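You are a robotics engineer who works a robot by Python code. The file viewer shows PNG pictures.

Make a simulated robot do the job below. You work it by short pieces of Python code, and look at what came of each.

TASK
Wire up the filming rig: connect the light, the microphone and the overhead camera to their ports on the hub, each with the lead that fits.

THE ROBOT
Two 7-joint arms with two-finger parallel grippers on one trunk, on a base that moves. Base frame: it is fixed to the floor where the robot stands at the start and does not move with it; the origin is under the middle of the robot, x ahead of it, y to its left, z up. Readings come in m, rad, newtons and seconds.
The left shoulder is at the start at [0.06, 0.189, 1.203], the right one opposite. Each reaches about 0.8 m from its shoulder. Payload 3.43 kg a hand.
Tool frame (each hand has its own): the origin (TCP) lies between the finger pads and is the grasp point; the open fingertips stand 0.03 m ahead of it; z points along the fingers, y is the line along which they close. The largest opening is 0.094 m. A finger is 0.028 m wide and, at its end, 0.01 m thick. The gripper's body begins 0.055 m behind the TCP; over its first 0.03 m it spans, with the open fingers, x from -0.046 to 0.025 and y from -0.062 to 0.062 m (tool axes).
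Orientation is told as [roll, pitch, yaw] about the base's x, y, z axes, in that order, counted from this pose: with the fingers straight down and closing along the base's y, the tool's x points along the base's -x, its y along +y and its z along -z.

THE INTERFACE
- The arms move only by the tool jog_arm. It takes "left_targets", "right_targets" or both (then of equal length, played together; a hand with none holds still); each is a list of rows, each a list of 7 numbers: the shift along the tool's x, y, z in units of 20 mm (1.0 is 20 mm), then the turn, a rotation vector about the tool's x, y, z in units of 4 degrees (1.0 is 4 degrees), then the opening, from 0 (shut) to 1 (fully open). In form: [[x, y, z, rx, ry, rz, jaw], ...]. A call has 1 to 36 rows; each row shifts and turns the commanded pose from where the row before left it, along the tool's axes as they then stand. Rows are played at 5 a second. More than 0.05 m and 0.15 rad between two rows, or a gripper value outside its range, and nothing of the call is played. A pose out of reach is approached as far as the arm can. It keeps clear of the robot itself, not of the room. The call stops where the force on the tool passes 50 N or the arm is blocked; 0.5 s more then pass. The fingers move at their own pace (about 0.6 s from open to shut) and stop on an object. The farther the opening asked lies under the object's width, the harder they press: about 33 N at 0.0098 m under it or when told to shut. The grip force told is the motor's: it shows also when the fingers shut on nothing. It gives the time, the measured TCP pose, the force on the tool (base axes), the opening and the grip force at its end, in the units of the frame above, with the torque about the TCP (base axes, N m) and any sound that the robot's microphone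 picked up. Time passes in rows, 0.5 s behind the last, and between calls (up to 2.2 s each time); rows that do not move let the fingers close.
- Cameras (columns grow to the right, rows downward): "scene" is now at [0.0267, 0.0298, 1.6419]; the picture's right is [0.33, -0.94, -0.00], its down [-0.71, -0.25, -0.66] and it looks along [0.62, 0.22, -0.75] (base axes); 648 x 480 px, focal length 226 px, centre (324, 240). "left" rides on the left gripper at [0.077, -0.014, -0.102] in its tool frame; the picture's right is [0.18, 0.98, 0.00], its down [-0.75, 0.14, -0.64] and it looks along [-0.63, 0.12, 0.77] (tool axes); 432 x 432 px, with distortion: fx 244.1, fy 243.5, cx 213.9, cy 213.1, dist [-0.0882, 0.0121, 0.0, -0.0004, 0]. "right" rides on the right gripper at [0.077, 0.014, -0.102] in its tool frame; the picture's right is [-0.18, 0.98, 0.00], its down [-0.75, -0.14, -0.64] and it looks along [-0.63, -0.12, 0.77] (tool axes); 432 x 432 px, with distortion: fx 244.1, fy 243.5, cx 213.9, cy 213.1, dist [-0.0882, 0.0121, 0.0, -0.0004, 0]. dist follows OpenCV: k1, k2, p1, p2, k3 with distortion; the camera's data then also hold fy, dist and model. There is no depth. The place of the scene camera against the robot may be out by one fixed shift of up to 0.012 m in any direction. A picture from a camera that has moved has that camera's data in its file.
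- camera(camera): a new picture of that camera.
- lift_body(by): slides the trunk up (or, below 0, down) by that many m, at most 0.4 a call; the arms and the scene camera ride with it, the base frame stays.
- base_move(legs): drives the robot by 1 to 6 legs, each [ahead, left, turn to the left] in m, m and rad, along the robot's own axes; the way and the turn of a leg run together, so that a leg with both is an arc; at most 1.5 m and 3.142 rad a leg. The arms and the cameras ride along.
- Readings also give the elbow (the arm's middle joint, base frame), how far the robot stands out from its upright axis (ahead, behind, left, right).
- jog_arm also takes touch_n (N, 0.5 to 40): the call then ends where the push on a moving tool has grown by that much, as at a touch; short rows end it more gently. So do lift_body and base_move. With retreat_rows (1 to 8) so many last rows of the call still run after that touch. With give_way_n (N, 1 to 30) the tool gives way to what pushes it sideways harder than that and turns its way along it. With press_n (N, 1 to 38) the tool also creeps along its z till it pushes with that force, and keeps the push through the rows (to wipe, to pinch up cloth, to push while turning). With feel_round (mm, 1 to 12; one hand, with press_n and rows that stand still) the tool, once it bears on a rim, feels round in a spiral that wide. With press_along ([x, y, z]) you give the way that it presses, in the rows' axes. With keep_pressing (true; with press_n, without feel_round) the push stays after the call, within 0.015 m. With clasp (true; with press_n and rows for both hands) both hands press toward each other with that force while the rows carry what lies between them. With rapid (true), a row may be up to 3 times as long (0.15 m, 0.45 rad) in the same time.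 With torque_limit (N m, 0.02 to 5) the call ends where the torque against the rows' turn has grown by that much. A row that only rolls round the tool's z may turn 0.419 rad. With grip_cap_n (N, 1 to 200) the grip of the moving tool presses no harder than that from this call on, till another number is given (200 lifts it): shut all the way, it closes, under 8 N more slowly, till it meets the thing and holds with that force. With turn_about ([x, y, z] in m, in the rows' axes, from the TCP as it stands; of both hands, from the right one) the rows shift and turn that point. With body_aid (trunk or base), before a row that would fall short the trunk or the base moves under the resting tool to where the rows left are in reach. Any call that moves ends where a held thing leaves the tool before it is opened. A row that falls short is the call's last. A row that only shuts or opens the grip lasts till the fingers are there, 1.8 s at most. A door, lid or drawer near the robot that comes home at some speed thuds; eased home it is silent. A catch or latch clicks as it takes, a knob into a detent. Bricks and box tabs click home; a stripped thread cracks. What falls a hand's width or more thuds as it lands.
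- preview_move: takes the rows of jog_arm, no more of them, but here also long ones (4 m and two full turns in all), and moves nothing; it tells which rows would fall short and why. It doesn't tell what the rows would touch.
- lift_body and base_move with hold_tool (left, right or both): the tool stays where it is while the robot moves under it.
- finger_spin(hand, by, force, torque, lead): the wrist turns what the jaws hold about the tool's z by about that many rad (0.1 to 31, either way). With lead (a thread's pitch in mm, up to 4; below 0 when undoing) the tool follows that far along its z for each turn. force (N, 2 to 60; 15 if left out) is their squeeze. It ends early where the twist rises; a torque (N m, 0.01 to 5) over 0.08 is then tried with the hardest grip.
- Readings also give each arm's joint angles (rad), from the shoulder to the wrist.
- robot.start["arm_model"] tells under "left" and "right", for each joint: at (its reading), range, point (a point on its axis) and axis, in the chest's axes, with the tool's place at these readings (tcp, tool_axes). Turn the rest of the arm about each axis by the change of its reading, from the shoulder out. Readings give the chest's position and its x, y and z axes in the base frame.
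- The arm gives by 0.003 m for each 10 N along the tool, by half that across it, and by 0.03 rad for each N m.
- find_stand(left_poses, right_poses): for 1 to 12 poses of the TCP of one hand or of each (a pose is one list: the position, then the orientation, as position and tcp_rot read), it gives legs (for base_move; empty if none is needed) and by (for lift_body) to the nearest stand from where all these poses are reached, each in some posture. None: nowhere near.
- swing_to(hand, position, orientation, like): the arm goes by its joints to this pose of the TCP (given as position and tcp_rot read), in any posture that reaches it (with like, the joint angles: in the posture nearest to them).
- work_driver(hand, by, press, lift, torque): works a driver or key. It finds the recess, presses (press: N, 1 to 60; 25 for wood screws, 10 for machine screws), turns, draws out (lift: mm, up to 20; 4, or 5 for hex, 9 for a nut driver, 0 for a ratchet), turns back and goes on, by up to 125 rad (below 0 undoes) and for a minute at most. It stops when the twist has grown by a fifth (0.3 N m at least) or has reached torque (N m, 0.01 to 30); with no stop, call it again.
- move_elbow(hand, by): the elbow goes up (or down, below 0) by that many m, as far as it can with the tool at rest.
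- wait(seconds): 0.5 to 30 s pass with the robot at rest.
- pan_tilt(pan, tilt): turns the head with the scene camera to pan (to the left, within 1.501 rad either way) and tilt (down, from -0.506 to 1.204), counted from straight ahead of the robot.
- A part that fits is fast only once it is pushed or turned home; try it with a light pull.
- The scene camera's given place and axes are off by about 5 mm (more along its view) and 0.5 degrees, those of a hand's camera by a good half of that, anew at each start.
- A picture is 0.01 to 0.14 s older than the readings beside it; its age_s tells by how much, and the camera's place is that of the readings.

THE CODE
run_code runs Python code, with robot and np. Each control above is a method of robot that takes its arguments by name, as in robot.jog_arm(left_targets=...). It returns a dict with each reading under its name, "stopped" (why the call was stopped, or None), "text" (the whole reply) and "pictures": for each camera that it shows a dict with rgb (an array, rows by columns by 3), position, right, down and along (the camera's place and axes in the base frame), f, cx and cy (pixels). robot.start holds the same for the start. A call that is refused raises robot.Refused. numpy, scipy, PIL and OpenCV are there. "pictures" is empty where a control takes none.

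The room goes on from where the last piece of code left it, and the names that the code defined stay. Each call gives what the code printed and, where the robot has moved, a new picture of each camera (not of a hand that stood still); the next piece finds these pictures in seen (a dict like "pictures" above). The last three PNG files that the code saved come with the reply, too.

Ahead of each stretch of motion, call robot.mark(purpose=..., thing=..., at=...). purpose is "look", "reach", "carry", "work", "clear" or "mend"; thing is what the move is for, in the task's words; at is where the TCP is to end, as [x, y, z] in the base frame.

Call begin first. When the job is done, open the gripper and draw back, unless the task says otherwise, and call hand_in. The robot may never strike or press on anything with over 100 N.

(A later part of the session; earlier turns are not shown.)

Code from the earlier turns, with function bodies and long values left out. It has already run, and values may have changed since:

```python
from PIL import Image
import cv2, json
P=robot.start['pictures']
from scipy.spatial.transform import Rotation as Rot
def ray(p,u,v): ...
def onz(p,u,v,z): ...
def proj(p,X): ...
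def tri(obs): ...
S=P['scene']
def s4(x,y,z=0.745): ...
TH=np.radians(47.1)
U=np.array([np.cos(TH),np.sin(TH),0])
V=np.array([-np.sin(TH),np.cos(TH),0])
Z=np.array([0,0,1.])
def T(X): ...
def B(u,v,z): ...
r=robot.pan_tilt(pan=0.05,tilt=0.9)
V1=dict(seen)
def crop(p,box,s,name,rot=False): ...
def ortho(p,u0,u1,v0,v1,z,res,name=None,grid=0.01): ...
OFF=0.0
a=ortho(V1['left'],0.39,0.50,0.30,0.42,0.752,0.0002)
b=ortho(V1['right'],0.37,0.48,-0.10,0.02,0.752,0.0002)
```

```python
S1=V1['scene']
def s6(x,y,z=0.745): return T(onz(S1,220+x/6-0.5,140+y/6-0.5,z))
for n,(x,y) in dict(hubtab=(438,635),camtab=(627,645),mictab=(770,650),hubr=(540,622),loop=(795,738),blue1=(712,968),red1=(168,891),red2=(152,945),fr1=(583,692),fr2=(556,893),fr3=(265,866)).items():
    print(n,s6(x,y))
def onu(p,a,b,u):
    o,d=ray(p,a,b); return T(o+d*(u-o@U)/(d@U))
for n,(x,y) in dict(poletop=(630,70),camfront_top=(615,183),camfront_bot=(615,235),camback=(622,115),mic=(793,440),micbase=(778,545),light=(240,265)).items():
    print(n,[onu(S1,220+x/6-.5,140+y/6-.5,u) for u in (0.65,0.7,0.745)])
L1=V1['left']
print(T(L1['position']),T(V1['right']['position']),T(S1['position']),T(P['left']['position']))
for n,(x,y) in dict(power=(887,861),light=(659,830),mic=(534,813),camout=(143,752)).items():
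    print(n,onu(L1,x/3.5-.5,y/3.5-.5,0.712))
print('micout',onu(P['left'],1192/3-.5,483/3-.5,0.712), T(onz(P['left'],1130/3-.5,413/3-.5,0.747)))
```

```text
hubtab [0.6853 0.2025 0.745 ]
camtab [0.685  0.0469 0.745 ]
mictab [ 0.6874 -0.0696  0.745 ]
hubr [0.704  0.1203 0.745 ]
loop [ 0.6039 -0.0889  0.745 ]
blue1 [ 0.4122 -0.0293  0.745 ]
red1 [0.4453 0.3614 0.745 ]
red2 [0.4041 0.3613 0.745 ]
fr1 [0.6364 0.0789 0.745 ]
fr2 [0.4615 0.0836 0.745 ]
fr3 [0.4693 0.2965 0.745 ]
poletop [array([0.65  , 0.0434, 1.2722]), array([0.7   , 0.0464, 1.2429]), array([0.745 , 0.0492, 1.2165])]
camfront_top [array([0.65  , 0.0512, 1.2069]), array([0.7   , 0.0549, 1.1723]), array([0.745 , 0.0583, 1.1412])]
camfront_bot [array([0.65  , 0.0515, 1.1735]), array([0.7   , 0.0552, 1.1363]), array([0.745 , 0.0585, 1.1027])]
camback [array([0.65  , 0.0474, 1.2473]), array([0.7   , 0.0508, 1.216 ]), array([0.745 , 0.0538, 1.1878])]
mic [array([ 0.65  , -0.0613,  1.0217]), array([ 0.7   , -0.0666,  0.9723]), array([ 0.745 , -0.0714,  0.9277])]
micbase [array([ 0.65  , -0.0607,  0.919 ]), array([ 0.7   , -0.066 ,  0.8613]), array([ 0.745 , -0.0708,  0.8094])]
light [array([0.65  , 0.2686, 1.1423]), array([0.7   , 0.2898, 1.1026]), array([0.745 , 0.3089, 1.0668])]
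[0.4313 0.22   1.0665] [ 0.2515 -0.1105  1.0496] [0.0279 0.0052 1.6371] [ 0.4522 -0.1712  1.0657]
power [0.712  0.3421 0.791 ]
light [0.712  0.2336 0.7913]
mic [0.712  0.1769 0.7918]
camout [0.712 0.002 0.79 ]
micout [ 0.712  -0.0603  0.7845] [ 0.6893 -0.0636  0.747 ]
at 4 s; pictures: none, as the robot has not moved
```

```python
R1=V1['right']
def t(obs):
    X,e=tri(obs); return T(X),np.round(e,4)
print('mic socket',t([(L1,534/3.5-.5,813/3.5-.5),(R1,180+1171/5-.5,80+1058/5-.5)]))
print('frame corner',t([(L1,166/3.5-.5,38/3.5-.5),(R1,180+990/5-.5,80+517/5-.5)]))
print('frame corner+scene',t([(L1,166/3.5-.5,38/3.5-.5),(R1,180+990/5-.5,80+517/5-.5),(S1,220+556/6-.5,140+890/6-.5)]))
print('cam tab',t([(L1,190/3.5-.5,665/3.5-.5),(S1,220+627/6-.5,140+645/6-.5)]))
print('blue',t([(R1,180+420/5-.5,80+410/5-.5),(S,90+828/4-.5,160+642/4-.5)]))
print('red',t([(L1,1140/3.5-.5,192/3.5-.5),(S1,220+168/6-.5,140+891/6-.5)]))
```

```text
mic socket (array([0.6794, 0.1818, 0.824 ]), array([0.0002, 0.0002]))
frame corner (array([0.4469, 0.0679, 0.7942]), array([0.0001, 0.0001]))
frame corner+scene (array([0.4451, 0.0724, 0.7938]), array([0.0044, 0.0047, 0.0086]))
cam tab (array([0.6444, 0.0445, 0.8038]), array([0.0022, 0.0022]))
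blue (array([ 0.4076, -0.0705,  0.7612]), array([0.0047, 0.0047]))
red (array([0.4341, 0.3476, 0.767 ]), array([0.0046, 0.0046]))
at 4 s; pictures: none, as the robot has not moved
```

```python
ZT=0.780
OFF=0
ortho(S1,0.32,0.72,-0.2,0.44,ZT+0.003,0.0005,'a.png',grid=0.05)
a=ortho(R1,0.33,0.62,-0.2,0.1,ZT+0.004,0.0004,grid=0.02)
b=ortho(P['left'],0.33,0.62,-0.2,0.05,ZT+0.003,0.0004,grid=0.02)
Image.fromarray(np.hstack([a,b])).save('b.png')
for n,(x,y) in dict(power=(887,861),light=(659,830),mic=(534,813),camout=(143,752)).items():
    print(n,onu(L1,x/3.5-.5,y/3.5-.5,0.680))
print('micout',onu(P['left'],1192/3-.5,483/3-.5,0.680), T(onz(P['left'],1130/3-.5,413/3-.5,0.783)))
```

```text
power [0.68   0.3282 0.8224]
light [0.68   0.232  0.8227]
mic [0.68   0.1818 0.8231]
camout [0.68   0.0269 0.8215]
micout [ 0.68   -0.074   0.8191] [ 0.6625 -0.0758  0.783 ]
at 4 s; pictures: a.png, b.png
```

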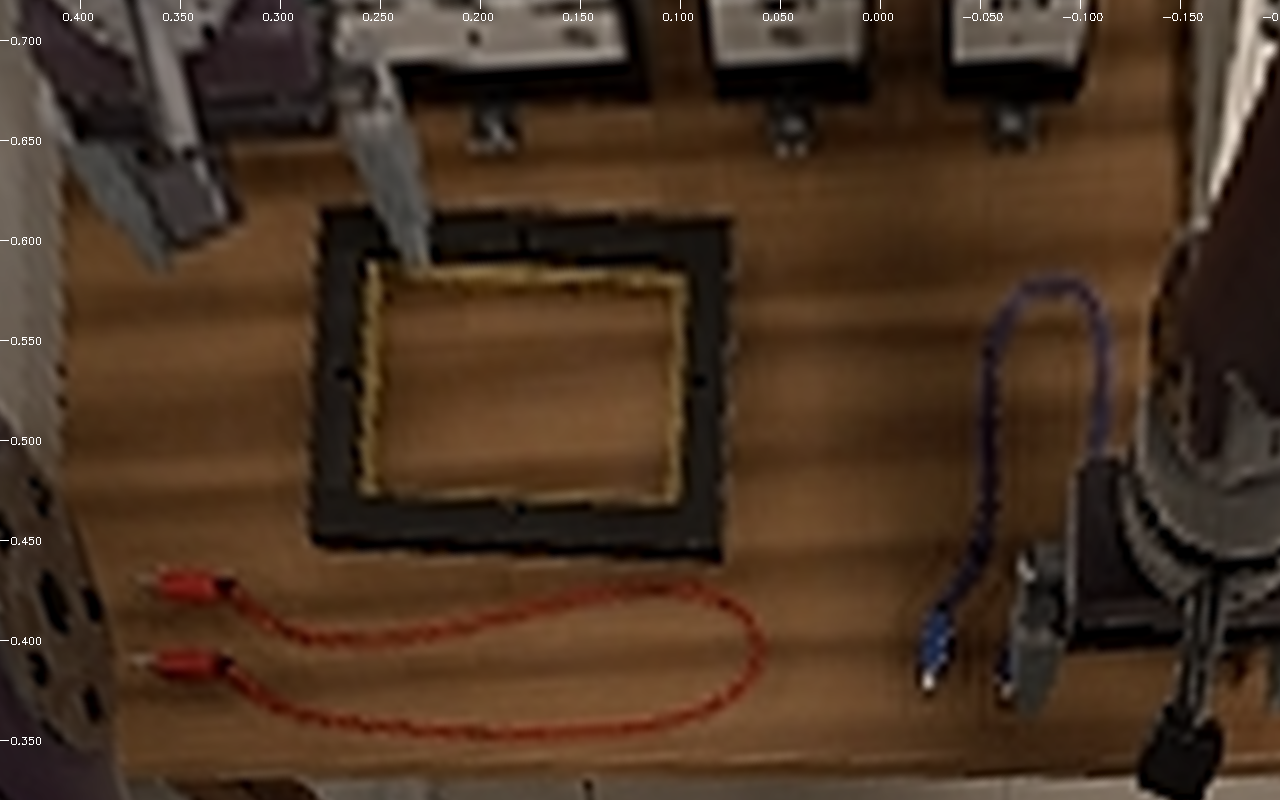

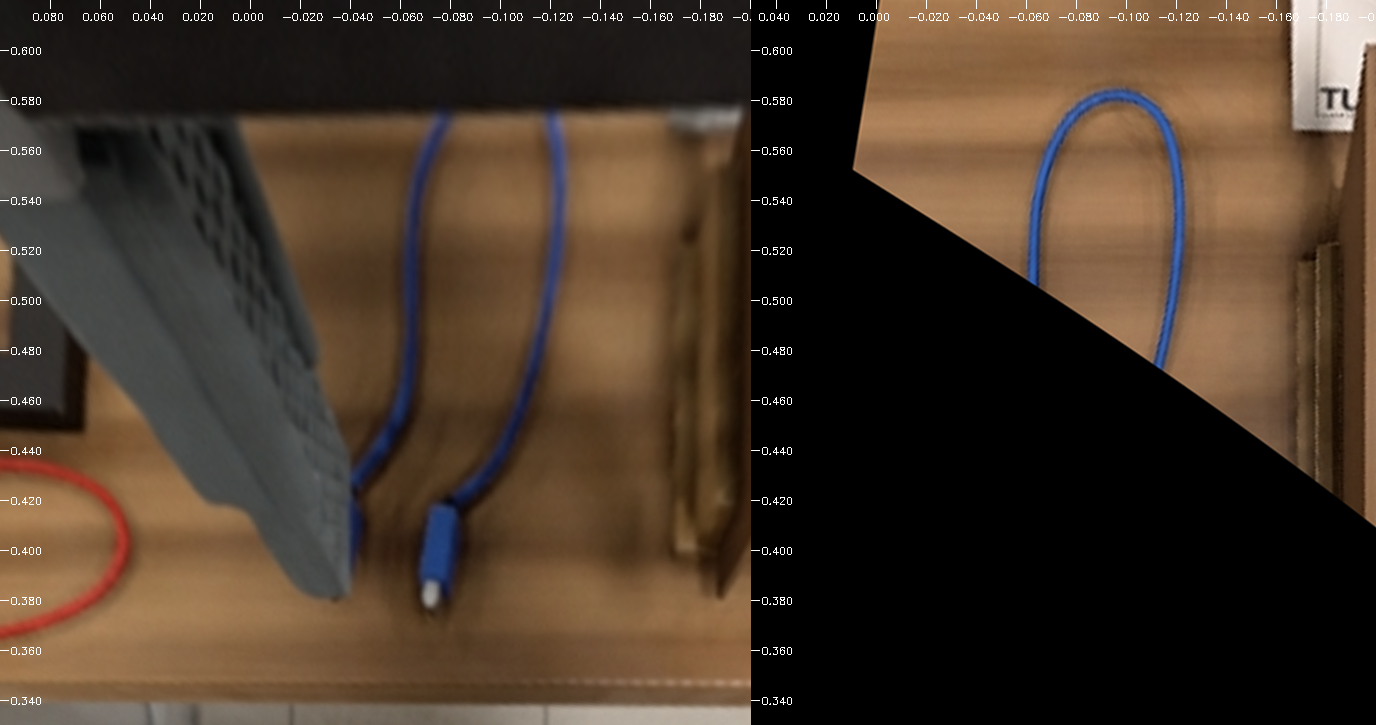

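```python
R0=np.diag([-1.,1,-1])
def Rtool(rpy): return Rot.from_euler('xyz',rpy).as_matrix()@R0
def rpy_of(R): return Rot.from_matrix(R@R0.T).as_euler('xyz')
last=r
def pose(r,h): return np.array(r[h+'_position']),Rtool(r[h+'_tcp_rot'])
def in_tool(p,r,h):
    x,R=pose(r,h); q=dict(p); q['position']=R.T@(np.array(p['position'])-x)
    for k in ('right','down','along'): q[k]=R.T@np.array(p[k])
    return q
LT=in_tool(L1,r,'left'); RT=in_tool(R1,r,'right')
print({k:v for k,v in LT.items() if k!='rgb'})
def plane_view(p,o,a,b,ra,rb,res):
    aa,bb=np.meshgrid(np.arange(*ra,res),np.arange(*rb,res))
    X=np.array(o)+aa.reshape(-1,1)*np.array(a)+bb.reshape(-1,1)*np.array(b)
    q=proj(p,X).astype('float32').reshape(*aa.shape,2)
    im=cv2.remap(np.asarray(p['rgb']).astype('uint8'),q[...,0],q[...,1],cv2.INTER_CUBIC)
    for g in np.arange(np.ceil(ra[0]/0.01),ra[1]/0.01):
        x=int(round((g*0.01-ra[0])/res)); cv2.line(im,(x,0),(x,im.shape[0]),(255,255,0) if g==0 else (90,90,200),1)
    for g in np.arange(np.ceil(rb[0]/0.01),rb[1]/0.01):
        y=int(round((g*0.01-rb[0])/res)); cv2.line(im,(0,y),(im.shape[1],y),(255,255,0) if g==0 else (90,90,200),1)
    return im
ims=[plane_view(LT,(0,y,0),(1,0,0),(0,0,1),(-0.03,0.03),(-0.05,0.05),0.00015) for y in (-0.047,0.047)]
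Image.fromarray(np.hstack(ims)).save('a.png')
AM=robot.start['arm_model']
def fk(h,q):
    m=AM[h]; R=np.eye(3); tt=np.zeros(3); pts=[]
    for i in range(7):
        Ri=Rot.from_rotvec(np.array(m['axis'][i])/np.linalg.norm(m['axis'][i])*(q[i]-m['at'][i])).as_matrix(); pi=np.array(m['point'][i])
        pts.append(R@pi+tt)
        tt=R@(pi-Ri@pi)+tt; R=R@Ri
    return R@np.array(m['tcp'])+tt,R@np.array(m['tool_axes']).T,np.array(pts)
x,R,pts=fk('left',r['left_joint angles']); C=np.array(r['chest axes']).T
print(C@x+r['chest position'],r['left_position'],C@R,pose(r,'left')[1])
crop(L1,(60,120,370,290),4,'b.png')
```

```text
{'position': array([ 0.0756, -0.0149, -0.1013]), 'right': array([0.1833, 0.9831, 0.0012]), 'down': array([-0.7557,  0.1417, -0.6394]), 'along': array([-0.6286,  0.1163,  0.7689]), 'f': 244.1, 'cx': 213.9, 'cy': 213.1, 'fy': 243.5, 'dist': array([-0.0882,  0.0121,  0.    , -0.0004,  0.    ]), 'model': 'radial', 'age_s': 0.045}
[0.1709 0.5299 0.9666] [0.172, 0.5318, 0.9652] [[-0.671  -0.7414  0.0003]
 [-0.7414  0.671   0.0006]
 [-0.0006  0.0001 -1.    ]] [[-0.6712 -0.7413 -0.0007]
 [-0.7413  0.6712  0.0007]
 [ 0.      0.001  -1.    ]]
at 4 s; pictures: a.png, b.png
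```

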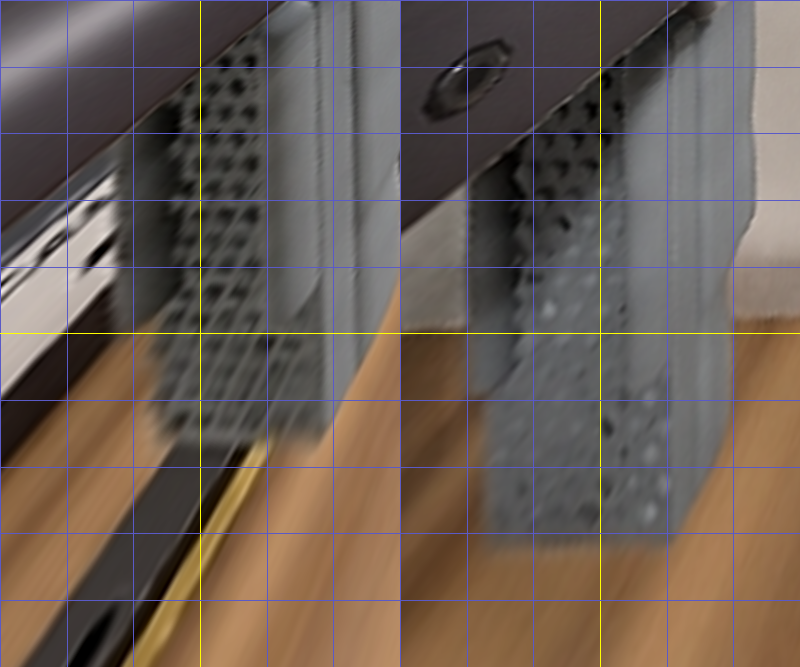

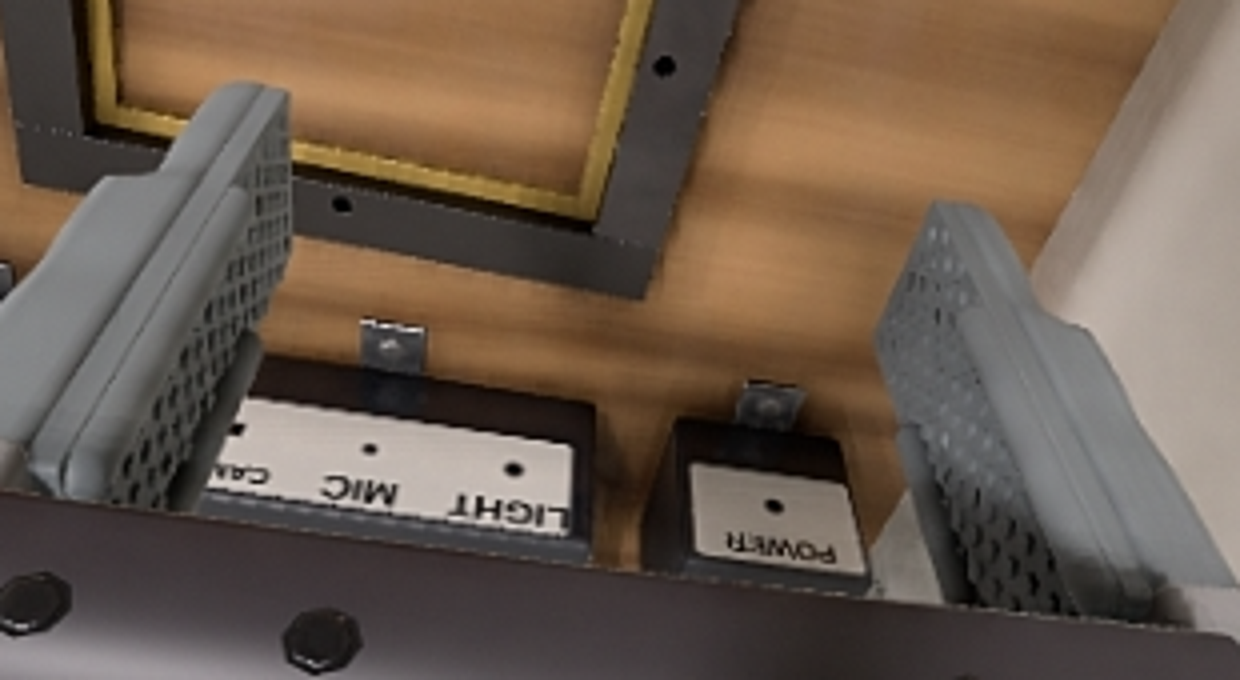

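```python
from scipy.spatial.transform import Slerp
from scipy.interpolate import CubicSpline, PchipInterpolator
RT2B=np.c_[U,V,Z]
def Rof(yaw,tilt,roll=0):   # table frame, degrees; tilt: fingers lean toward plug's front
    return Rot.from_euler('z',TH+np.radians(yaw)).as_matrix()@Rot.from_euler('x',np.radians(roll)).as_matrix()@Rot.from_euler('y',-np.radians(tilt)).as_matrix()@R0
def ang_of(R,near=0):
    M=RT2B.T@R@R0.T
    a=Rot.from_matrix(M).as_euler('ZXY',degrees=True)
    y=a[0]+360*np.round((near-a[0])/360)
    return np.array([y,-a[2],a[1]])
CMD={}; JAW={'left':1.0,'right':1.0}
def sync(r,h,near=0):
    x,R=pose(r,h); CMD[h]=np.r_[T(x),ang_of(R,near)]
def state(r,h):
    x,R=pose(r,h); return np.r_[T(x),ang_of(R,CMD[h][3])]
sync(r,'left');sync(r,'right');print(CMD)
def path(h,wps,jaws=None,n=None,vmax=0.04,wmax=0.135,ease=0.25):
    W=np.array([CMD[h]]+[list(w)+[0]*(6-len(w)) for w in wps],float)
    J=np.array([JAW[h]]+(list(jaws) if jaws is not None else [JAW[h]]*len(wps)),float)
    d=np.maximum(np.linalg.norm(np.diff(W[:,:3],axis=0),axis=1)/vmax,np.radians(np.linalg.norm(np.diff(W[:,3:],axis=0),axis=1))/wmax)+1e-3
    s=np.r_[0,np.cumsum(d)]
    f=PchipInterpolator(s,np.c_[W,J])
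    ss=np.linspace(0,s[-1],600); Q=f(ss)
    dd=np.maximum(np.linalg.norm(np.diff(Q[:,:3],axis=0),axis=1)/vmax,np.radians(np.linalg.norm(np.diff(Q[:,3:6],axis=0),axis=1))/wmax)+1e-7
    c=np.r_[0,np.cumsum(dd)]
    if n is None: n=int(np.ceil(c[-1]+min(3,c[-1]*0.5)))
    n=max(n,1)
    k=np.arange(n)+0.5; ramp=max(n-c[-1],1e-3); ramp=min(ramp,n/2)
    w=np.minimum(1,np.minimum(k,n-k)/ramp); tt=np.cumsum(w)/w.sum()*c[-1]
    return f(np.interp(tt,c,ss))
def rows_of(h,Q,start=None):
    p=CMD[h] if start is None else start; x=B(*p[:3]); R=Rof(*p[3:6]); rows=[]
    for q in Q:
        x2=B(*q[:3]); R2=Rof(*q[3:6])
        rows.append([*(R.T@(x2-x)/0.02),*(np.degrees(Rot.from_matrix(R.T@R2).as_rotvec())/4),float(np.clip(q[6],0,1))])
        x,R=x2,R2
    return [[float(a) for a in w] for w in rows]
LOG=[]
def play(left=None,right=None,**kw):
    global last
    Qs={h:Q for h,Q in (('left',left),('right',right)) if Q is not None}
    r=robot.jog_arm(**{h+'_targets':rows_of(h,Q) for h,Q in Qs.items()},**kw)
    for h,Q in Qs.items():
        CMD[h]=np.array(Q[-1][:6]); JAW[h]=float(Q[-1][6])
        print(h,'cmd',CMD[h],'\n   meas',state(r,h),'open',r[h+'_opening'],'grip',r[h+'_grip_force'],'F',T(r[h+'_force']),'q',r[h+'_joint angles'])
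    print('t',r['time_s'],'stopped',r['stopped'])
    extra=[l for l in r['text'].split('\n') if not l.startswith(('left_','right_','time_s','trunk','robot x','stands','chest','head'))]
    if extra: print(extra)
    LOG.append(r); last=r
    return r
def prev(left=None,right=None):
    Qs={h:Q for h,Q in (('left',left),('right',right)) if Q is not None}
    print(robot.preview_move(**{h+'_targets':rows_of(h,Q) for h,Q in Qs.items()})['text'])
def dirv(yaw): return np.array([np.cos(np.radians(yaw)),np.sin(np.radians(yaw)),0])
yb=-188; g=np.array([0.397,-0.076,0])-0.012*dirv(yb)+[0,0,ZT+0.034]
print(g)
QL=path('left',[[0.46,0.08,0.96,-100,10],[g[0]+0.005,g[1],g[2]+0.075,yb,20]],jaws=[0.7,0.4])
QR=path('right',[[0.26,-0.33,1.0,0,0]],n=len(QL)//2); QR=np.vstack([QR]+[QR[-1:]]*(len(QL)-len(QR)))
print(len(QL)); prev(QL,QR)
prev(np.vstack([QL,[[*g,yb,20,0,0.4]]]))
```

```text
{'left': array([ 0.5067,  0.236 ,  0.9652,  0.742 , -0.    ,  0.0573]), 'right': array([ 0.3271, -0.123 ,  0.9479,  0.7994, -0.1719, -0.0573])}
[ 0.4089 -0.0777  0.814 ]
28
left hand would fall short: row 27 (row 27: joint 6 at its end (1 is at the shoulder); short by 0.004 m and 0.035 rad; the last pose is in reach with the trunk moved by 0.05 m; with body_aid the robot looks for a place from which the rows are in reach)
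left hand would fall short: row 27, 28 (row 27: joint 6 at its end (1 is at the shoulder); short by 0.004 m and 0.035 rad; another posture of the arm reaches the last pose; with body_aid the robot looks for a place from which the rows are in reach)
at 4 s; pictures: scene
```

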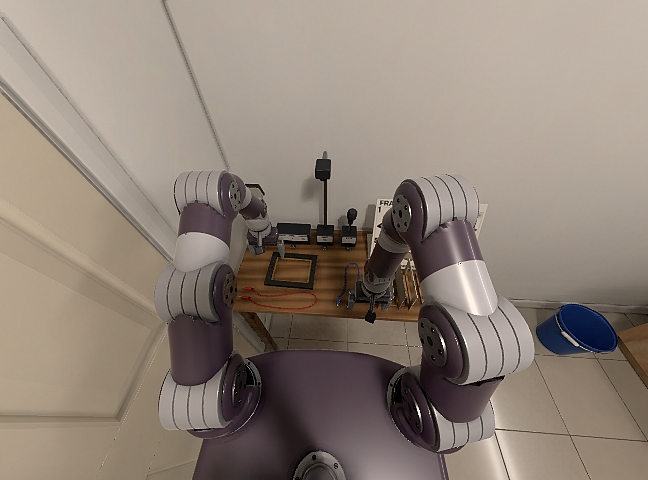

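```python
robot.mark(purpose="reach",thing="the blue lead for the light",at=list(B(0.577,0.236,0.965)))
r=robot.base_move(legs=[[0.07,0,0]],hold_tool='right')
print(r['text']); last=r
sync(r,'left');sync(r,'right');print(CMD)
```

```text
time_s: 5.2
left_position: [0.2082, 0.5713, 0.9642]
left_tcp_rot: [0.001, 0.0, 0.835]
left_force: [0.0, -0.2, 0.1]
left_torque: [0.01, -0.01, -0.01]
left_opening: 0.0942
left_grip_force: 0.1
left_joint angles: [0.089, 0.834, 0.112, 1.59, 0.0, 0.606, -0.089]
left_elbow: [0.0991, 0.4213, 1.3756]
right_position: [0.3135, 0.1564, 0.9488]
right_tcp_rot: [0.001, 0.001, 0.835]
right_force: [-0.4, 1.1, 0.1]
right_torque: [0.0, 0.03, 0.0]
right_opening: 0.0939
right_grip_force: 0.0
right_joint angles: [-0.281, 0.25, 0.674, 2.225, 0.019, -0.009, 0.264]
right_elbow: [0.2995, 0.1259, 1.4252]
trunk travel left (down, up): [-0.775, 0.215]
robot x, y, heading: [0.0342, 0.0393, 0.831]
stands out: [0.557, 0.254, 0.291, 0.27]
chest position: [0.0369, 0.0413, 1.203]
chest axes: [[0.6717, 0.7408, -0.0028], [-0.7408, 0.6717, -0.0003], [0.0017, 0.0023, 1.0]]
head pan, tilt: [0.051, 0.902]
cut short: leg 1
{'left': array([ 0.5602,  0.2364,  0.9642,  0.742 , -0.    ,  0.0573]), 'right': array([ 0.328 , -0.1232,  0.9488,  0.7419, -0.0573,  0.0573])}
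at 5 s; pictures: scene, left
```

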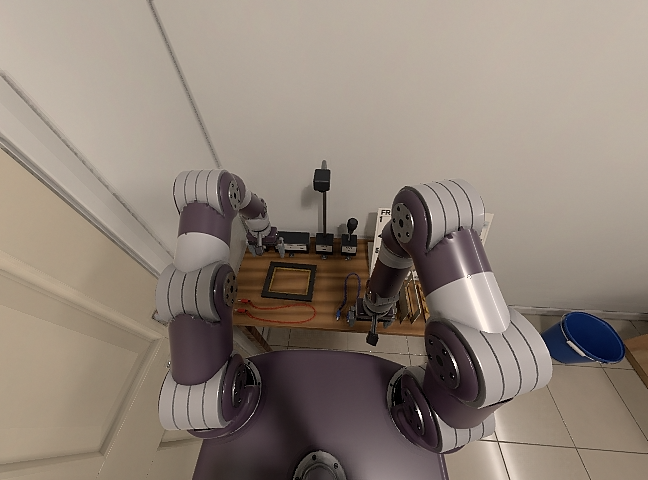

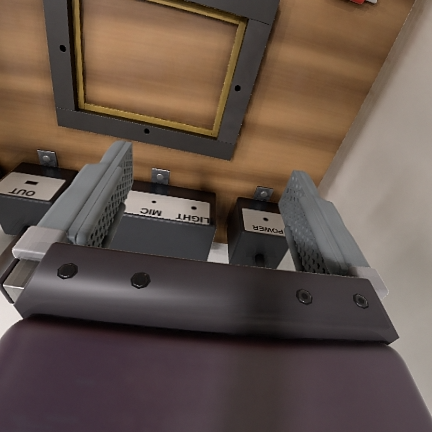

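```python
V2=dict(seen); L2=V2['left']
def blob(p,x,y,rad=5):
    g=np.asarray(p['rgb']).astype(float).mean(2)
    for _ in range(3):
        x0,y0=int(round(x)),int(round(y)); w=g[y0-rad:y0+rad+1,x0-rad:x0+rad+1]
        yy,xx=np.mgrid[y0-rad:y0+rad+1,x0-rad:x0+rad+1]
        m=(xx-x)**2+(yy-y)**2<=rad*rad
        bg=np.percentile(w[m],70); a=np.clip(bg*0.85-w,0,None)*m
        x,y=(a*xx).sum()/a.sum(),(a*yy).sum()/a.sum()
    return x,y
OBS={'power':[(L1,*blob(L1,253,246)),(L2,*blob(L2,266,219,4))],'hlight':[(L1,*blob(L1,188,237)),(L2,*blob(L2,193,208,4))],'hmic':[(L1,*blob(L1,152,232,4)),(L2,*blob(L2,154,202,4))],'camout':[(L2,*blob(L2,31,182,7))]}
for k,o in OBS.items():
    print(k,[np.round(a[1:],1) for a in o], t(o) if len(o)>1 else onu(*o[0],0.68))
crop(L2,(0,140,320,280),4.5,'a.png',rot=True)
QL=path('left',[[0.48,0.08,0.96,-100,10],[g[0]+0.005,g[1],g[2]+0.075,yb,20]],jaws=[0.7,0.4])
QR=path('right',[[0.30,-0.35,1.02,0,0]],n=len(QL)//2); QR=np.vstack([QR]+[QR[-1:]]*(len(QL)-len(QR)))
print(len(QL)); prev(QL,QR)
prev(np.vstack([QL,[[*g,yb,20,0,0.4]]]))
```

```text
power [array([253.1, 246.1]), array([265.2, 218.9])] (array([0.679 , 0.3274, 0.8243]), array([0.0005, 0.0005]))
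hlight [array([188. , 236.9]), array([193.5, 207.6])] (array([0.6772, 0.2317, 0.8259]), array([0.0005, 0.0005]))
hmic [array([152. , 231.8]), array([153.5, 201.5])] (array([0.6762, 0.1818, 0.827 ]), array([0.0006, 0.0006]))
camout [array([ 31. , 182.3])] [0.68   0.0272 0.8217]
28
right hand would fall short: row 5, 6, 7, 8, 9, 10, 11, 12, 13 (row 5: the arm would meet the robot's body; short by 0.015 m and 0.0 rad; another posture of the arm reaches the last pose; with body_aid the robot looks for a place from which the rows are in reach)
every row is in reach
at 5 s; pictures: scene, a.png
```

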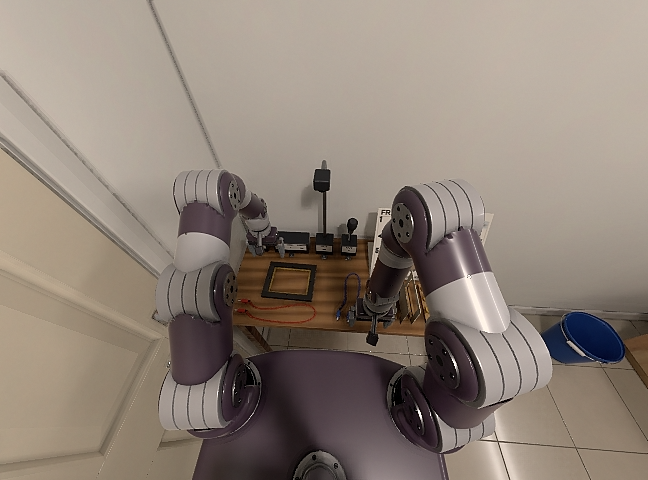

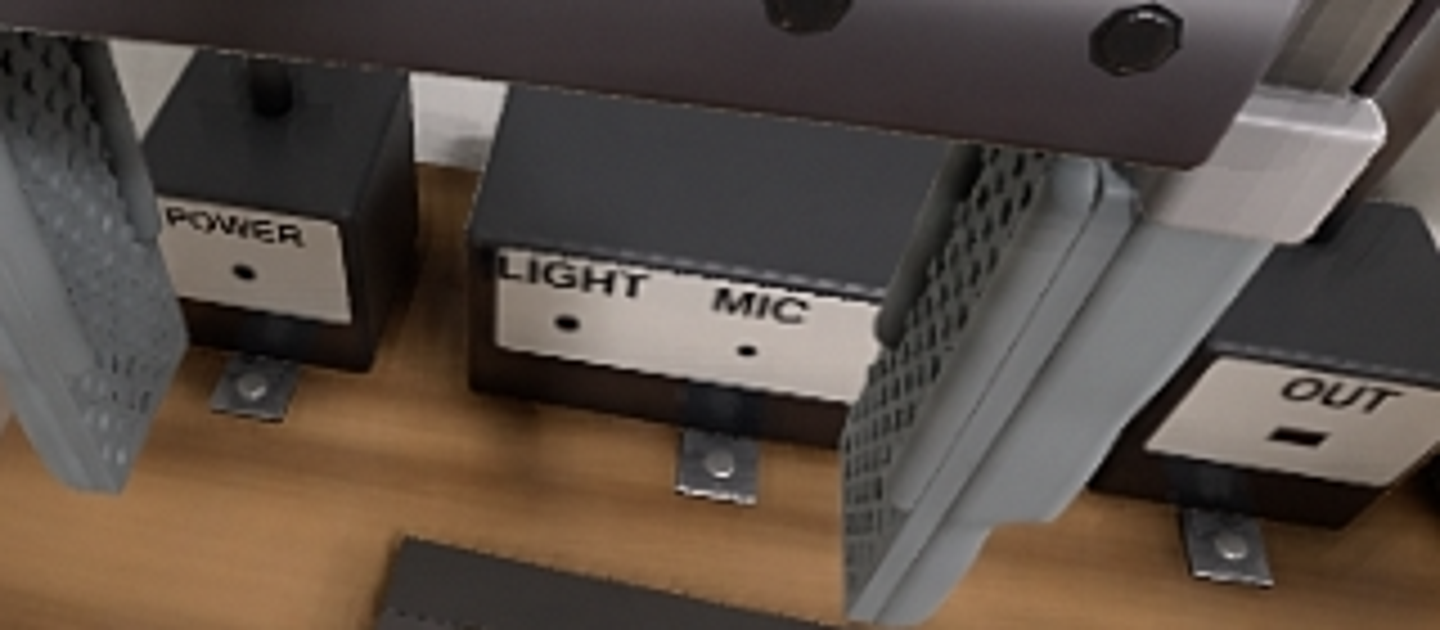

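```python
QR=path('right',[[0.335,-0.19,1.0,0,0],[0.36,-0.38,1.02,0,0]],n=12); QR=np.vstack([QR]+[QR[-1:]]*(len(QL)-len(QR)))
tx=robot.preview_move(left_targets=rows_of('left',QL),right_targets=rows_of('right',QR))['text'];print(tx)
if 'short' not in tx:
    robot.mark(purpose="reach",thing="the blue lead's first plug",at=list(B(*g)))
    r=play(QL,QR)
```

```text
every row is in reach
left cmd [   0.4139   -0.0777    0.889  -188.       20.        0.    ] 
   meas [   0.4134   -0.0771    0.8918 -187.9527   20.0535   -0.0538] open 0.0377 grip 0.1 F [ 0.3404 -0.3663 -0.5   ] q [-0.653, 1.005, 0.265, 1.342, 0.22, 0.852, -2.812]
right cmd [ 0.36 -0.38  1.02  0.    0.    0.  ] 
   meas [ 0.3591 -0.3782  1.0199 -0.2321  0.     -0.1719] open 0.0939 grip 0.1 F [-0.3352  0.5076  0.2   ] q [0.675, 0.22, 0.473, 2.014, -0.005, 0.433, -0.654]
t 12.1 stopped None
["left joints allow a turn about the tool's z of: [0.175, -5.76]", "right joints allow a turn about the tool's z of: [3.665, -2.269]"]
at 12 s; pictures: scene, right, left
```

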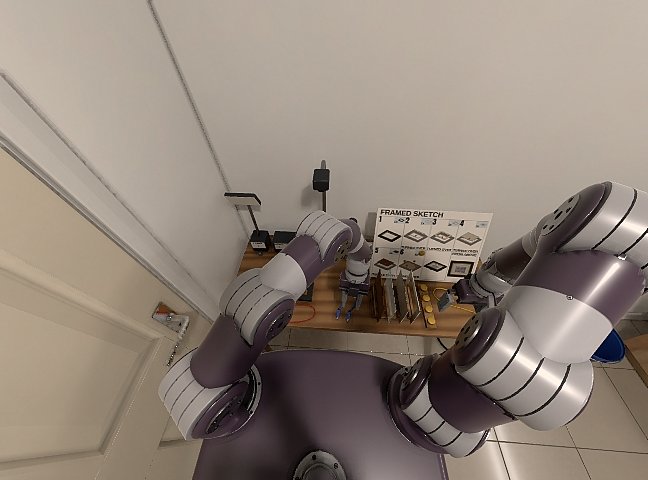

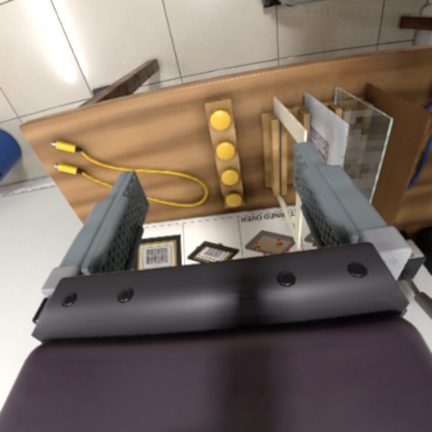

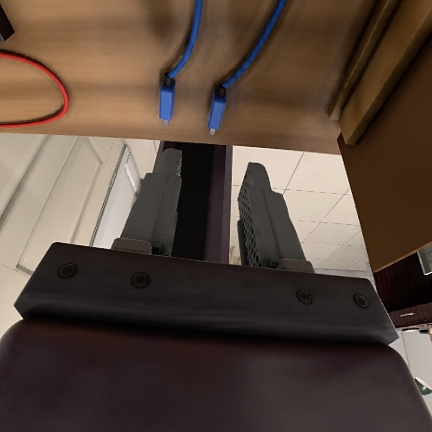

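```python
V3=dict(seen); L3=V3['left']; r3=r
def zoom(p,cx,cy,hw,hh,s,gain=1.0,step=5):
    x0,y0=int(cx-hw),int(cy-hh)
    M=np.array([[s,0,-(x0)*s],[0,s,-(y0)*s]],float)
    im=cv2.warpAffine(np.asarray(p['rgb']).astype('uint8'),M,(int(2*hw*s),int(2*hh*s)),flags=cv2.INTER_CUBIC)
    im=np.clip(im.astype(float)*gain,0,255).astype('uint8')
    for x in range(x0,x0+2*hw):
        if x%step==0: cv2.line(im,(int((x-x0)*s),0),(int((x-x0)*s),7),(255,255,0),1); cv2.putText(im,str(x),(int((x-x0)*s)-10,18),0,0.35,(255,255,0),1)
    for y in range(y0,y0+2*hh):
        if y%step==0: cv2.line(im,(0,int((y-y0)*s)),(7,int((y-y0)*s)),(255,255,0),1); cv2.putText(im,str(y),(9,int((y-y0)*s)+4),0,0.35,(255,255,0),1)
    return im
def save(name,*ims):
    H=max(i.shape[0] for i in ims)
    Image.fromarray(np.hstack([np.pad(i,((0,H-i.shape[0]),(0,4),(0,0))) for i in ims])).save(name)
save('a.png',zoom(L3,195,105,45,40,10,1.6),zoom(R1,265,160,20,30,10,1.3))
save('b.png',ortho(L3,0.35,0.46,-0.11,-0.01,ZT+0.008,0.00015))
```

```text
at 12 s; pictures: a.png, b.png
```

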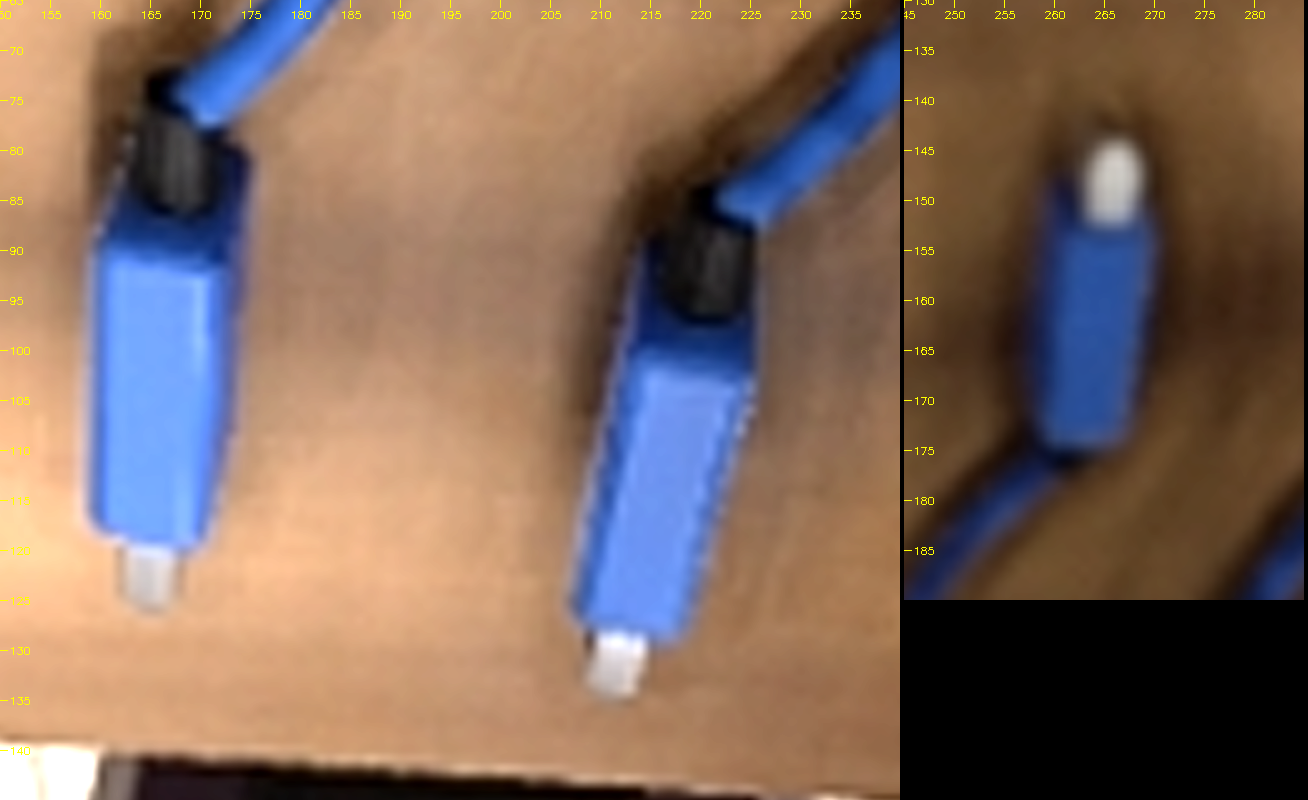

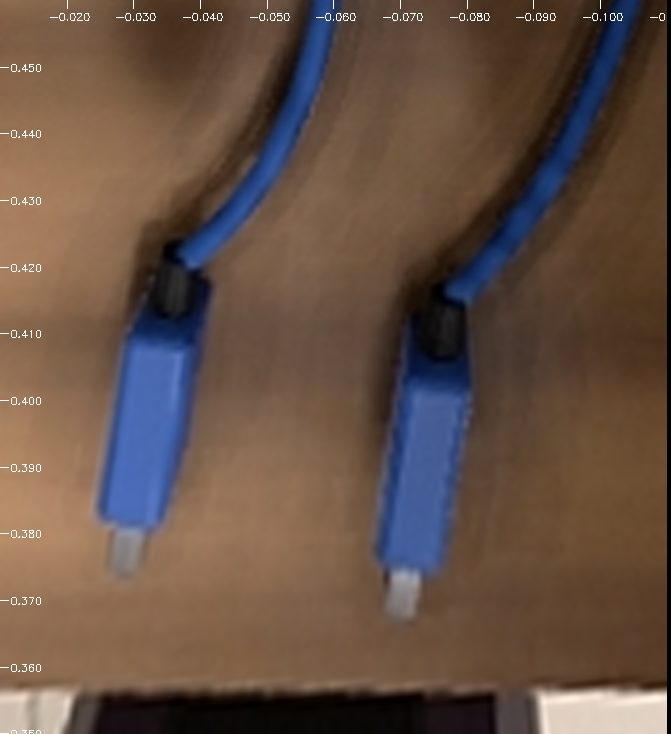

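```python
f=t([(L3,212.5,128.3),(R1,265.5,152.5)]);b=t([(L3,219,101.3),(R1,262.8,174.7)]);print(f,b)
print('tip',t([(L3,211.3,132.5),(R1,266,146.5)]))
print(T(L3['position']))
for z in (0.792,0.795):
    f=T(onz(L3,212.5,128.3,z));b=T(onz(L3,219,101.3,z));print(f,b,np.degrees(np.arctan2(*(f-b)[[1,0]])),np.linalg.norm(f-b))
    print(' w',np.linalg.norm(onz(L3,212.3,101,z)-onz(L3,225.4,103,z)),'pin',np.linalg.norm(onz(L3,209,131,z-0.006)-onz(L3,214.5,131.5,z-0.006)))
# socket diameters
for k,o in OBS.items():
    p,x,y=o[0]; X=onu(p,x,y,0.678)
    im=plane_view(p,B(*X),-V,-Z,(-0.012,0.012),(-0.012,0.012),0.0001); OBS[k+'_im']=im if False else None
    globals()['im_'+k]=im
    if k=='camout': break
OBS={k:v for k,v in OBS.items() if v is not None}
```

```text
(array([ 0.3817, -0.073 ,  0.7961]), array([0.0015, 0.0015])) (array([ 0.4093, -0.0774,  0.7978]), array([0.0018, 0.0018]))
tip (array([ 0.3754, -0.0719,  0.7942]), array([0.0015, 0.0015]))
[ 0.5214 -0.0786  0.9607]
[ 0.378  -0.0712  0.792 ] [ 0.405  -0.0755  0.792 ] 171.07621698066401 0.027366330527856034
 w 0.010299478727885818 pin 0.0050127566693783
[ 0.3805 -0.0714  0.795 ] [ 0.4071 -0.0755  0.795 ] 171.0762169806641 0.02687967379054981
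 w 0.010116322615356705 pin 0.004926676131266473
Traceback (most recent call last):
  File "code17", line 9, in <module>
    for k,o in OBS.items():
               ~~~~~~~~~^^
RuntimeError: dictionary changed size during iteration
at 12 s; pictures: none, as the robot has not moved
```

```python
OBS={k:v for k,v in OBS.items() if v is not None}
CMD['left']=np.array([0.4136,-0.0774,0.8912,-188,20,0])
g=np.array([0.4096,-0.0785,0.818])
r=play(path('left',[[g[0],g[1],0.836,-189,20]],jaws=[0.33]))
```

```text
left cmd [   0.4096   -0.0785    0.836  -189.       20.        0.    ] 
   meas [   0.4074   -0.0812    0.8375 -188.909    20.1682   -0.1613] open 0.0311 grip 0.0 F [0.8635 0.3929 0.5   ] q [-0.667, 1.147, 0.279, 1.243, 0.23, 0.798, -2.833]
t 13.3 stopped None
["left joints allow a turn about the tool's z of: [0.175, -5.76]"]
at 13 s; pictures: scene, left
```

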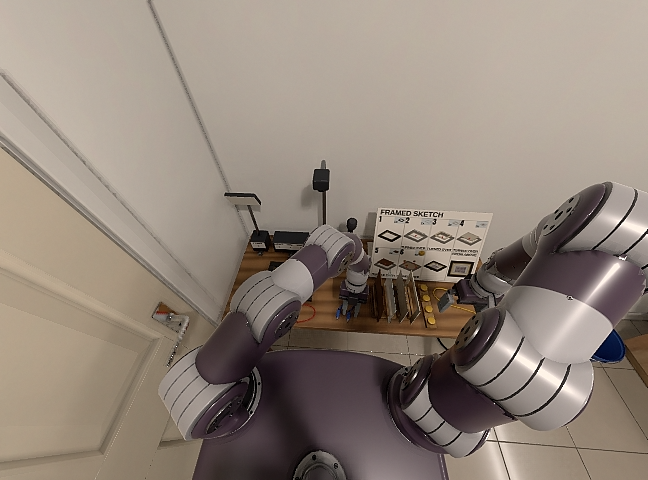

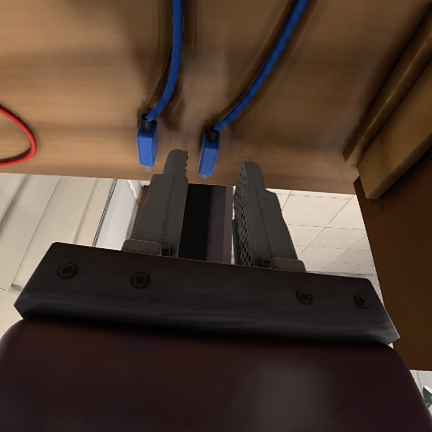

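```python
L4=seen['left']; r4=r
for i in range(2):
    c=robot.camera(camera='left'); print(T(c['pictures']['left']['position']), c.keys())
print(T(L4['position']),T(r['pictures']['left']['position']) if 'left' in r['pictures'] else None)
x,R,_=fk('left',r['left_joint angles']); print('fk',T(np.array(r['chest axes']).T@x+r['chest position']))
x,R,_=fk('left',r3['left_joint angles']); print('fk3',T(np.array(r3['chest axes']).T@x+r3['chest position']))
save('a.png',zoom(L4,205,160,65,45,10,1.8))
save('b.png',zoom(L2,125,165,20,30,12,1.3),zoom(L2,295,190,25,30,12,1.3))
```

```text
[ 0.5155 -0.0835  0.9066] dict_keys(['stopped', 'text', 'taken', 'pictures'])
[ 0.5155 -0.0835  0.9066] dict_keys(['stopped', 'text', 'taken', 'pictures'])
[ 0.5155 -0.0835  0.9066] None
fk [ 0.4061 -0.0804  0.8391]
fk3 [ 0.4113 -0.0777  0.8934]
at 13 s; pictures: a.png, b.png
```

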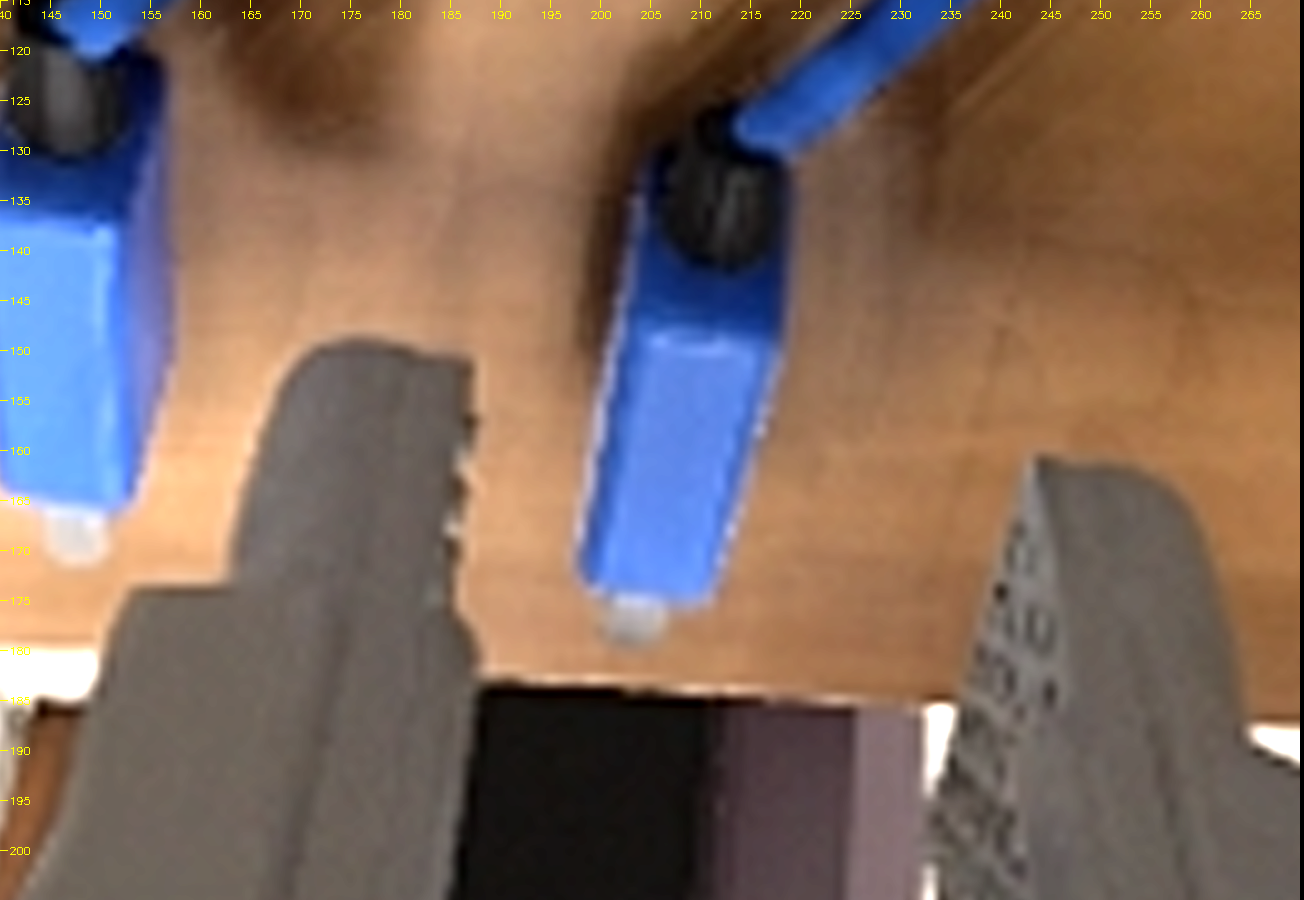

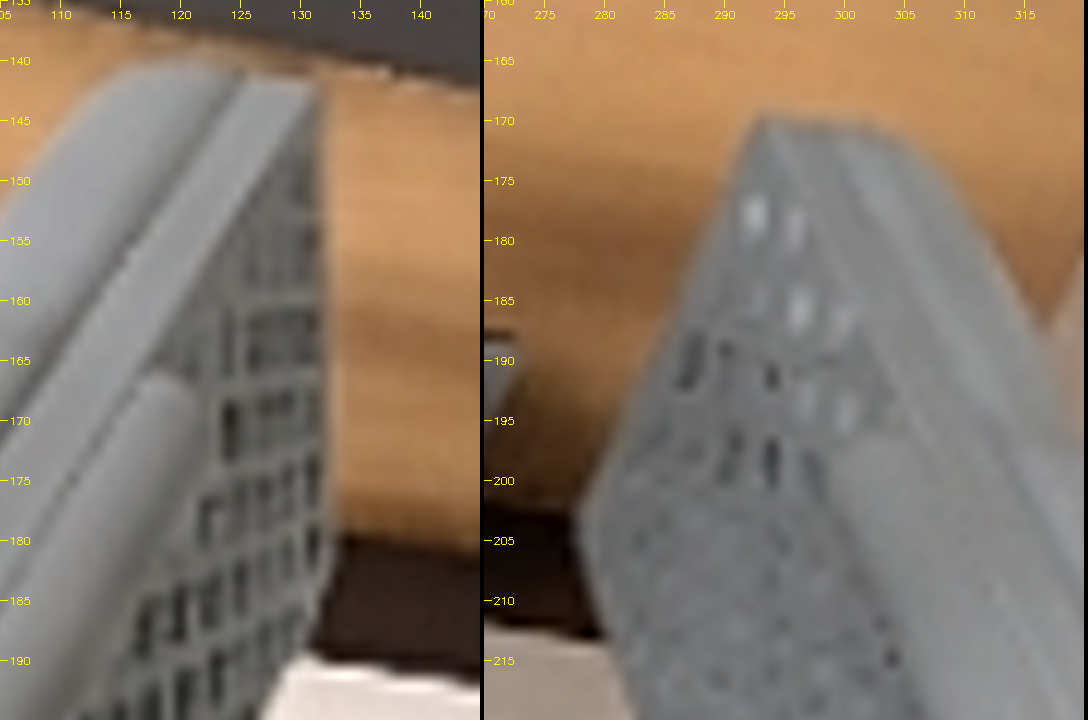

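```python
from scipy.optimize import least_squares
NOM={'left':dict(position=np.array([0.077,-0.014,-0.102])),'right':dict(position=np.array([0.077,0.014,-0.102]))}
def nomR(h):
    ps=[(L1,LOG and None)]
for h,lst in (('left',[in_tool(L3,r3,'left'),in_tool(L4,r4,'left'),LT,in_tool(P['left'],robot.start,'left')]),('right',[in_tool(V3['right'],r3,'right'),RT,in_tool(P['right'],robot.start,'right')])):
    print(h,[np.array(p['position']) for p in lst])
    M=np.mean([np.c_[p['right'],p['down'],p['along']] for p in lst],0); NOM[h]['R']=Rot.from_matrix(M).as_matrix(); print(M)
MNT={'left':np.zeros(6),'right':np.zeros(6)}
INTR=dict(f=244.1,fy=243.5,cx=213.9,cy=213.1,dist=np.array([-0.0882,0.0121,0,-0.0004,0]))
def toolcam(h,m=None,rgb=None):
    m=MNT[h] if m is None else m
    R=Rot.from_rotvec(m[3:]).as_matrix()@NOM[h]['R']
    return dict(INTR,position=NOM[h]['position']+m[:3],right=R[:,0],down=R[:,1],along=R[:,2],rgb=rgb)
def toolpose_from_pic(p,h):
    R=Rot.from_matrix(np.c_[p['right'],p['down'],p['along']]).as_matrix()@NOM[h]['R'].T
    return np.array(p['position'])-R@NOM[h]['position'],R
def cal(p,h='left',m=None,xR=None):
    x,R=toolpose_from_pic(p,h) if xR is None else xR; c=toolcam(h,m,p['rgb'])
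    c['position']=x+R@c['position']
    for k in ('right','down','along'): c[k]=R@c[k]
    return c
FOBS=[(1,-0.0471,131.7,141.5),(-1,-0.0471,133,182.5),(1,0.0471,292.7,169.3),(-1,0.0471,277.3,204),(1,-0.01555,187.3,150.6),(1,0.01555,243.3,160.3)]
def res(a):
    c=toolcam('left',a[:6]); o=[]
    for s,y,px,py in FOBS: o+=list((proj(c,[s*a[6],y+np.sign(y)*a[8],a[7]])[0]-[px,py])/(0.5 if s>0 else 1.0))
    return np.r_[o,a[:3]/0.002,a[3:6]/0.004,(a[6]-0.0135)/0.001,(a[7]-0.03)/0.002,a[8]/0.001]
s=least_squares(res,np.r_[np.zeros(6),0.0135,0.03,0]); print(s.x,s.fun)
MNT['left']=s.x[:6]
print(T(toolpose_from_pic(L3,'left')[0]),T(toolpose_from_pic(L4,'left')[0]))
c3,c4=cal(L3),cal(L4)
print(t([(c3,212.5,128.3),(c4,204.5,174.6)]),t([(c3,219,101.3),(c4,210,148.7)]))
print(t([(R1,265.5,152.5),(c4,204.5,174.6)]),t([(R1,262.8,174.7),(c4,210,148.7)]))
```

```text
left [array([ 0.0771, -0.0136, -0.1015]), array([ 0.0768, -0.0146, -0.1018]), array([ 0.0756, -0.0149, -0.1013]), array([ 0.0773, -0.0144, -0.101 ])]
[[ 0.1834 -0.754  -0.6308]
 [ 0.983   0.1411  0.1172]
 [ 0.0006 -0.6415  0.7671]]
right [array([ 0.0772,  0.0115, -0.1035]), array([ 0.0758,  0.0135, -0.1015]), array([ 0.0781,  0.0156, -0.1011])]
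[[-0.1843 -0.7533 -0.6314]
 [ 0.9829 -0.1417 -0.1177]
 [-0.0008 -0.6422  0.7664]]
[ 0.0004  0.0011  0.0009 -0.0006  0.0004 -0.0015  0.0138  0.0291  0.001 ] [ 0.4893  0.3647 -0.2595 -0.3262  0.3893 -0.1918  0.1394  0.2557 -0.2328
  0.0179 -0.483  -0.2209  0.2055  0.5369  0.4616 -0.1613  0.1014 -0.3771
  0.3256 -0.4616  1.0369]
[ 0.4132 -0.0775  0.8913] [ 0.4071 -0.0805  0.8375]
(array([ 0.3867, -0.0734,  0.8013]), array([0.0004, 0.0004])) (array([ 0.4143, -0.0773,  0.8046]), array([0.0003, 0.0003]))
(array([ 0.3813, -0.074 ,  0.797 ]), array([0.0006, 0.0006])) (array([ 0.4087, -0.0783,  0.7989]), array([0.001, 0.001]))
at 13 s; pictures: none, as the robot has not moved
```

```python
CMD['left']=np.array([0.4071,-0.0805,0.8375,-189,20,0])
Q=np.array([[0.4071+(0.411-0.4071)*min(1,i/2),-0.0805+(0.0017)*min(1,i/2),z,-189,20,0,0.33] for i,z in enumerate([0.833,0.829,0.826,0.8235,0.821,0.819,0.817,0.815,0.813,0.811],1)])
r=play(Q,touch_n=2.5)
```

```text
left cmd [   0.411    -0.0788    0.811  -189.       20.        0.    ] 
   meas [   0.4124   -0.0775    0.8121 -188.909    20.1682   -0.1613] open 0.0311 grip 0.0 F [-0.7954 -0.4661 -0.4   ] q [-0.656, 1.227, 0.272, 1.176, 0.227, 0.792, -2.841]
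t 15.9 stopped stopped in row 10 (left hand): the force on the tool changed by as much as was asked; the commanded pose now lies on the row's line, as far along as the tool got
["left joints allow a turn about the tool's z of: [0.175, -5.76]", "stopped in row 10 (left hand): the force on the tool changed by as much as was asked; the commanded pose now lies on the row's line, as far along as the tool got"]
at 16 s; pictures: scene, left
```

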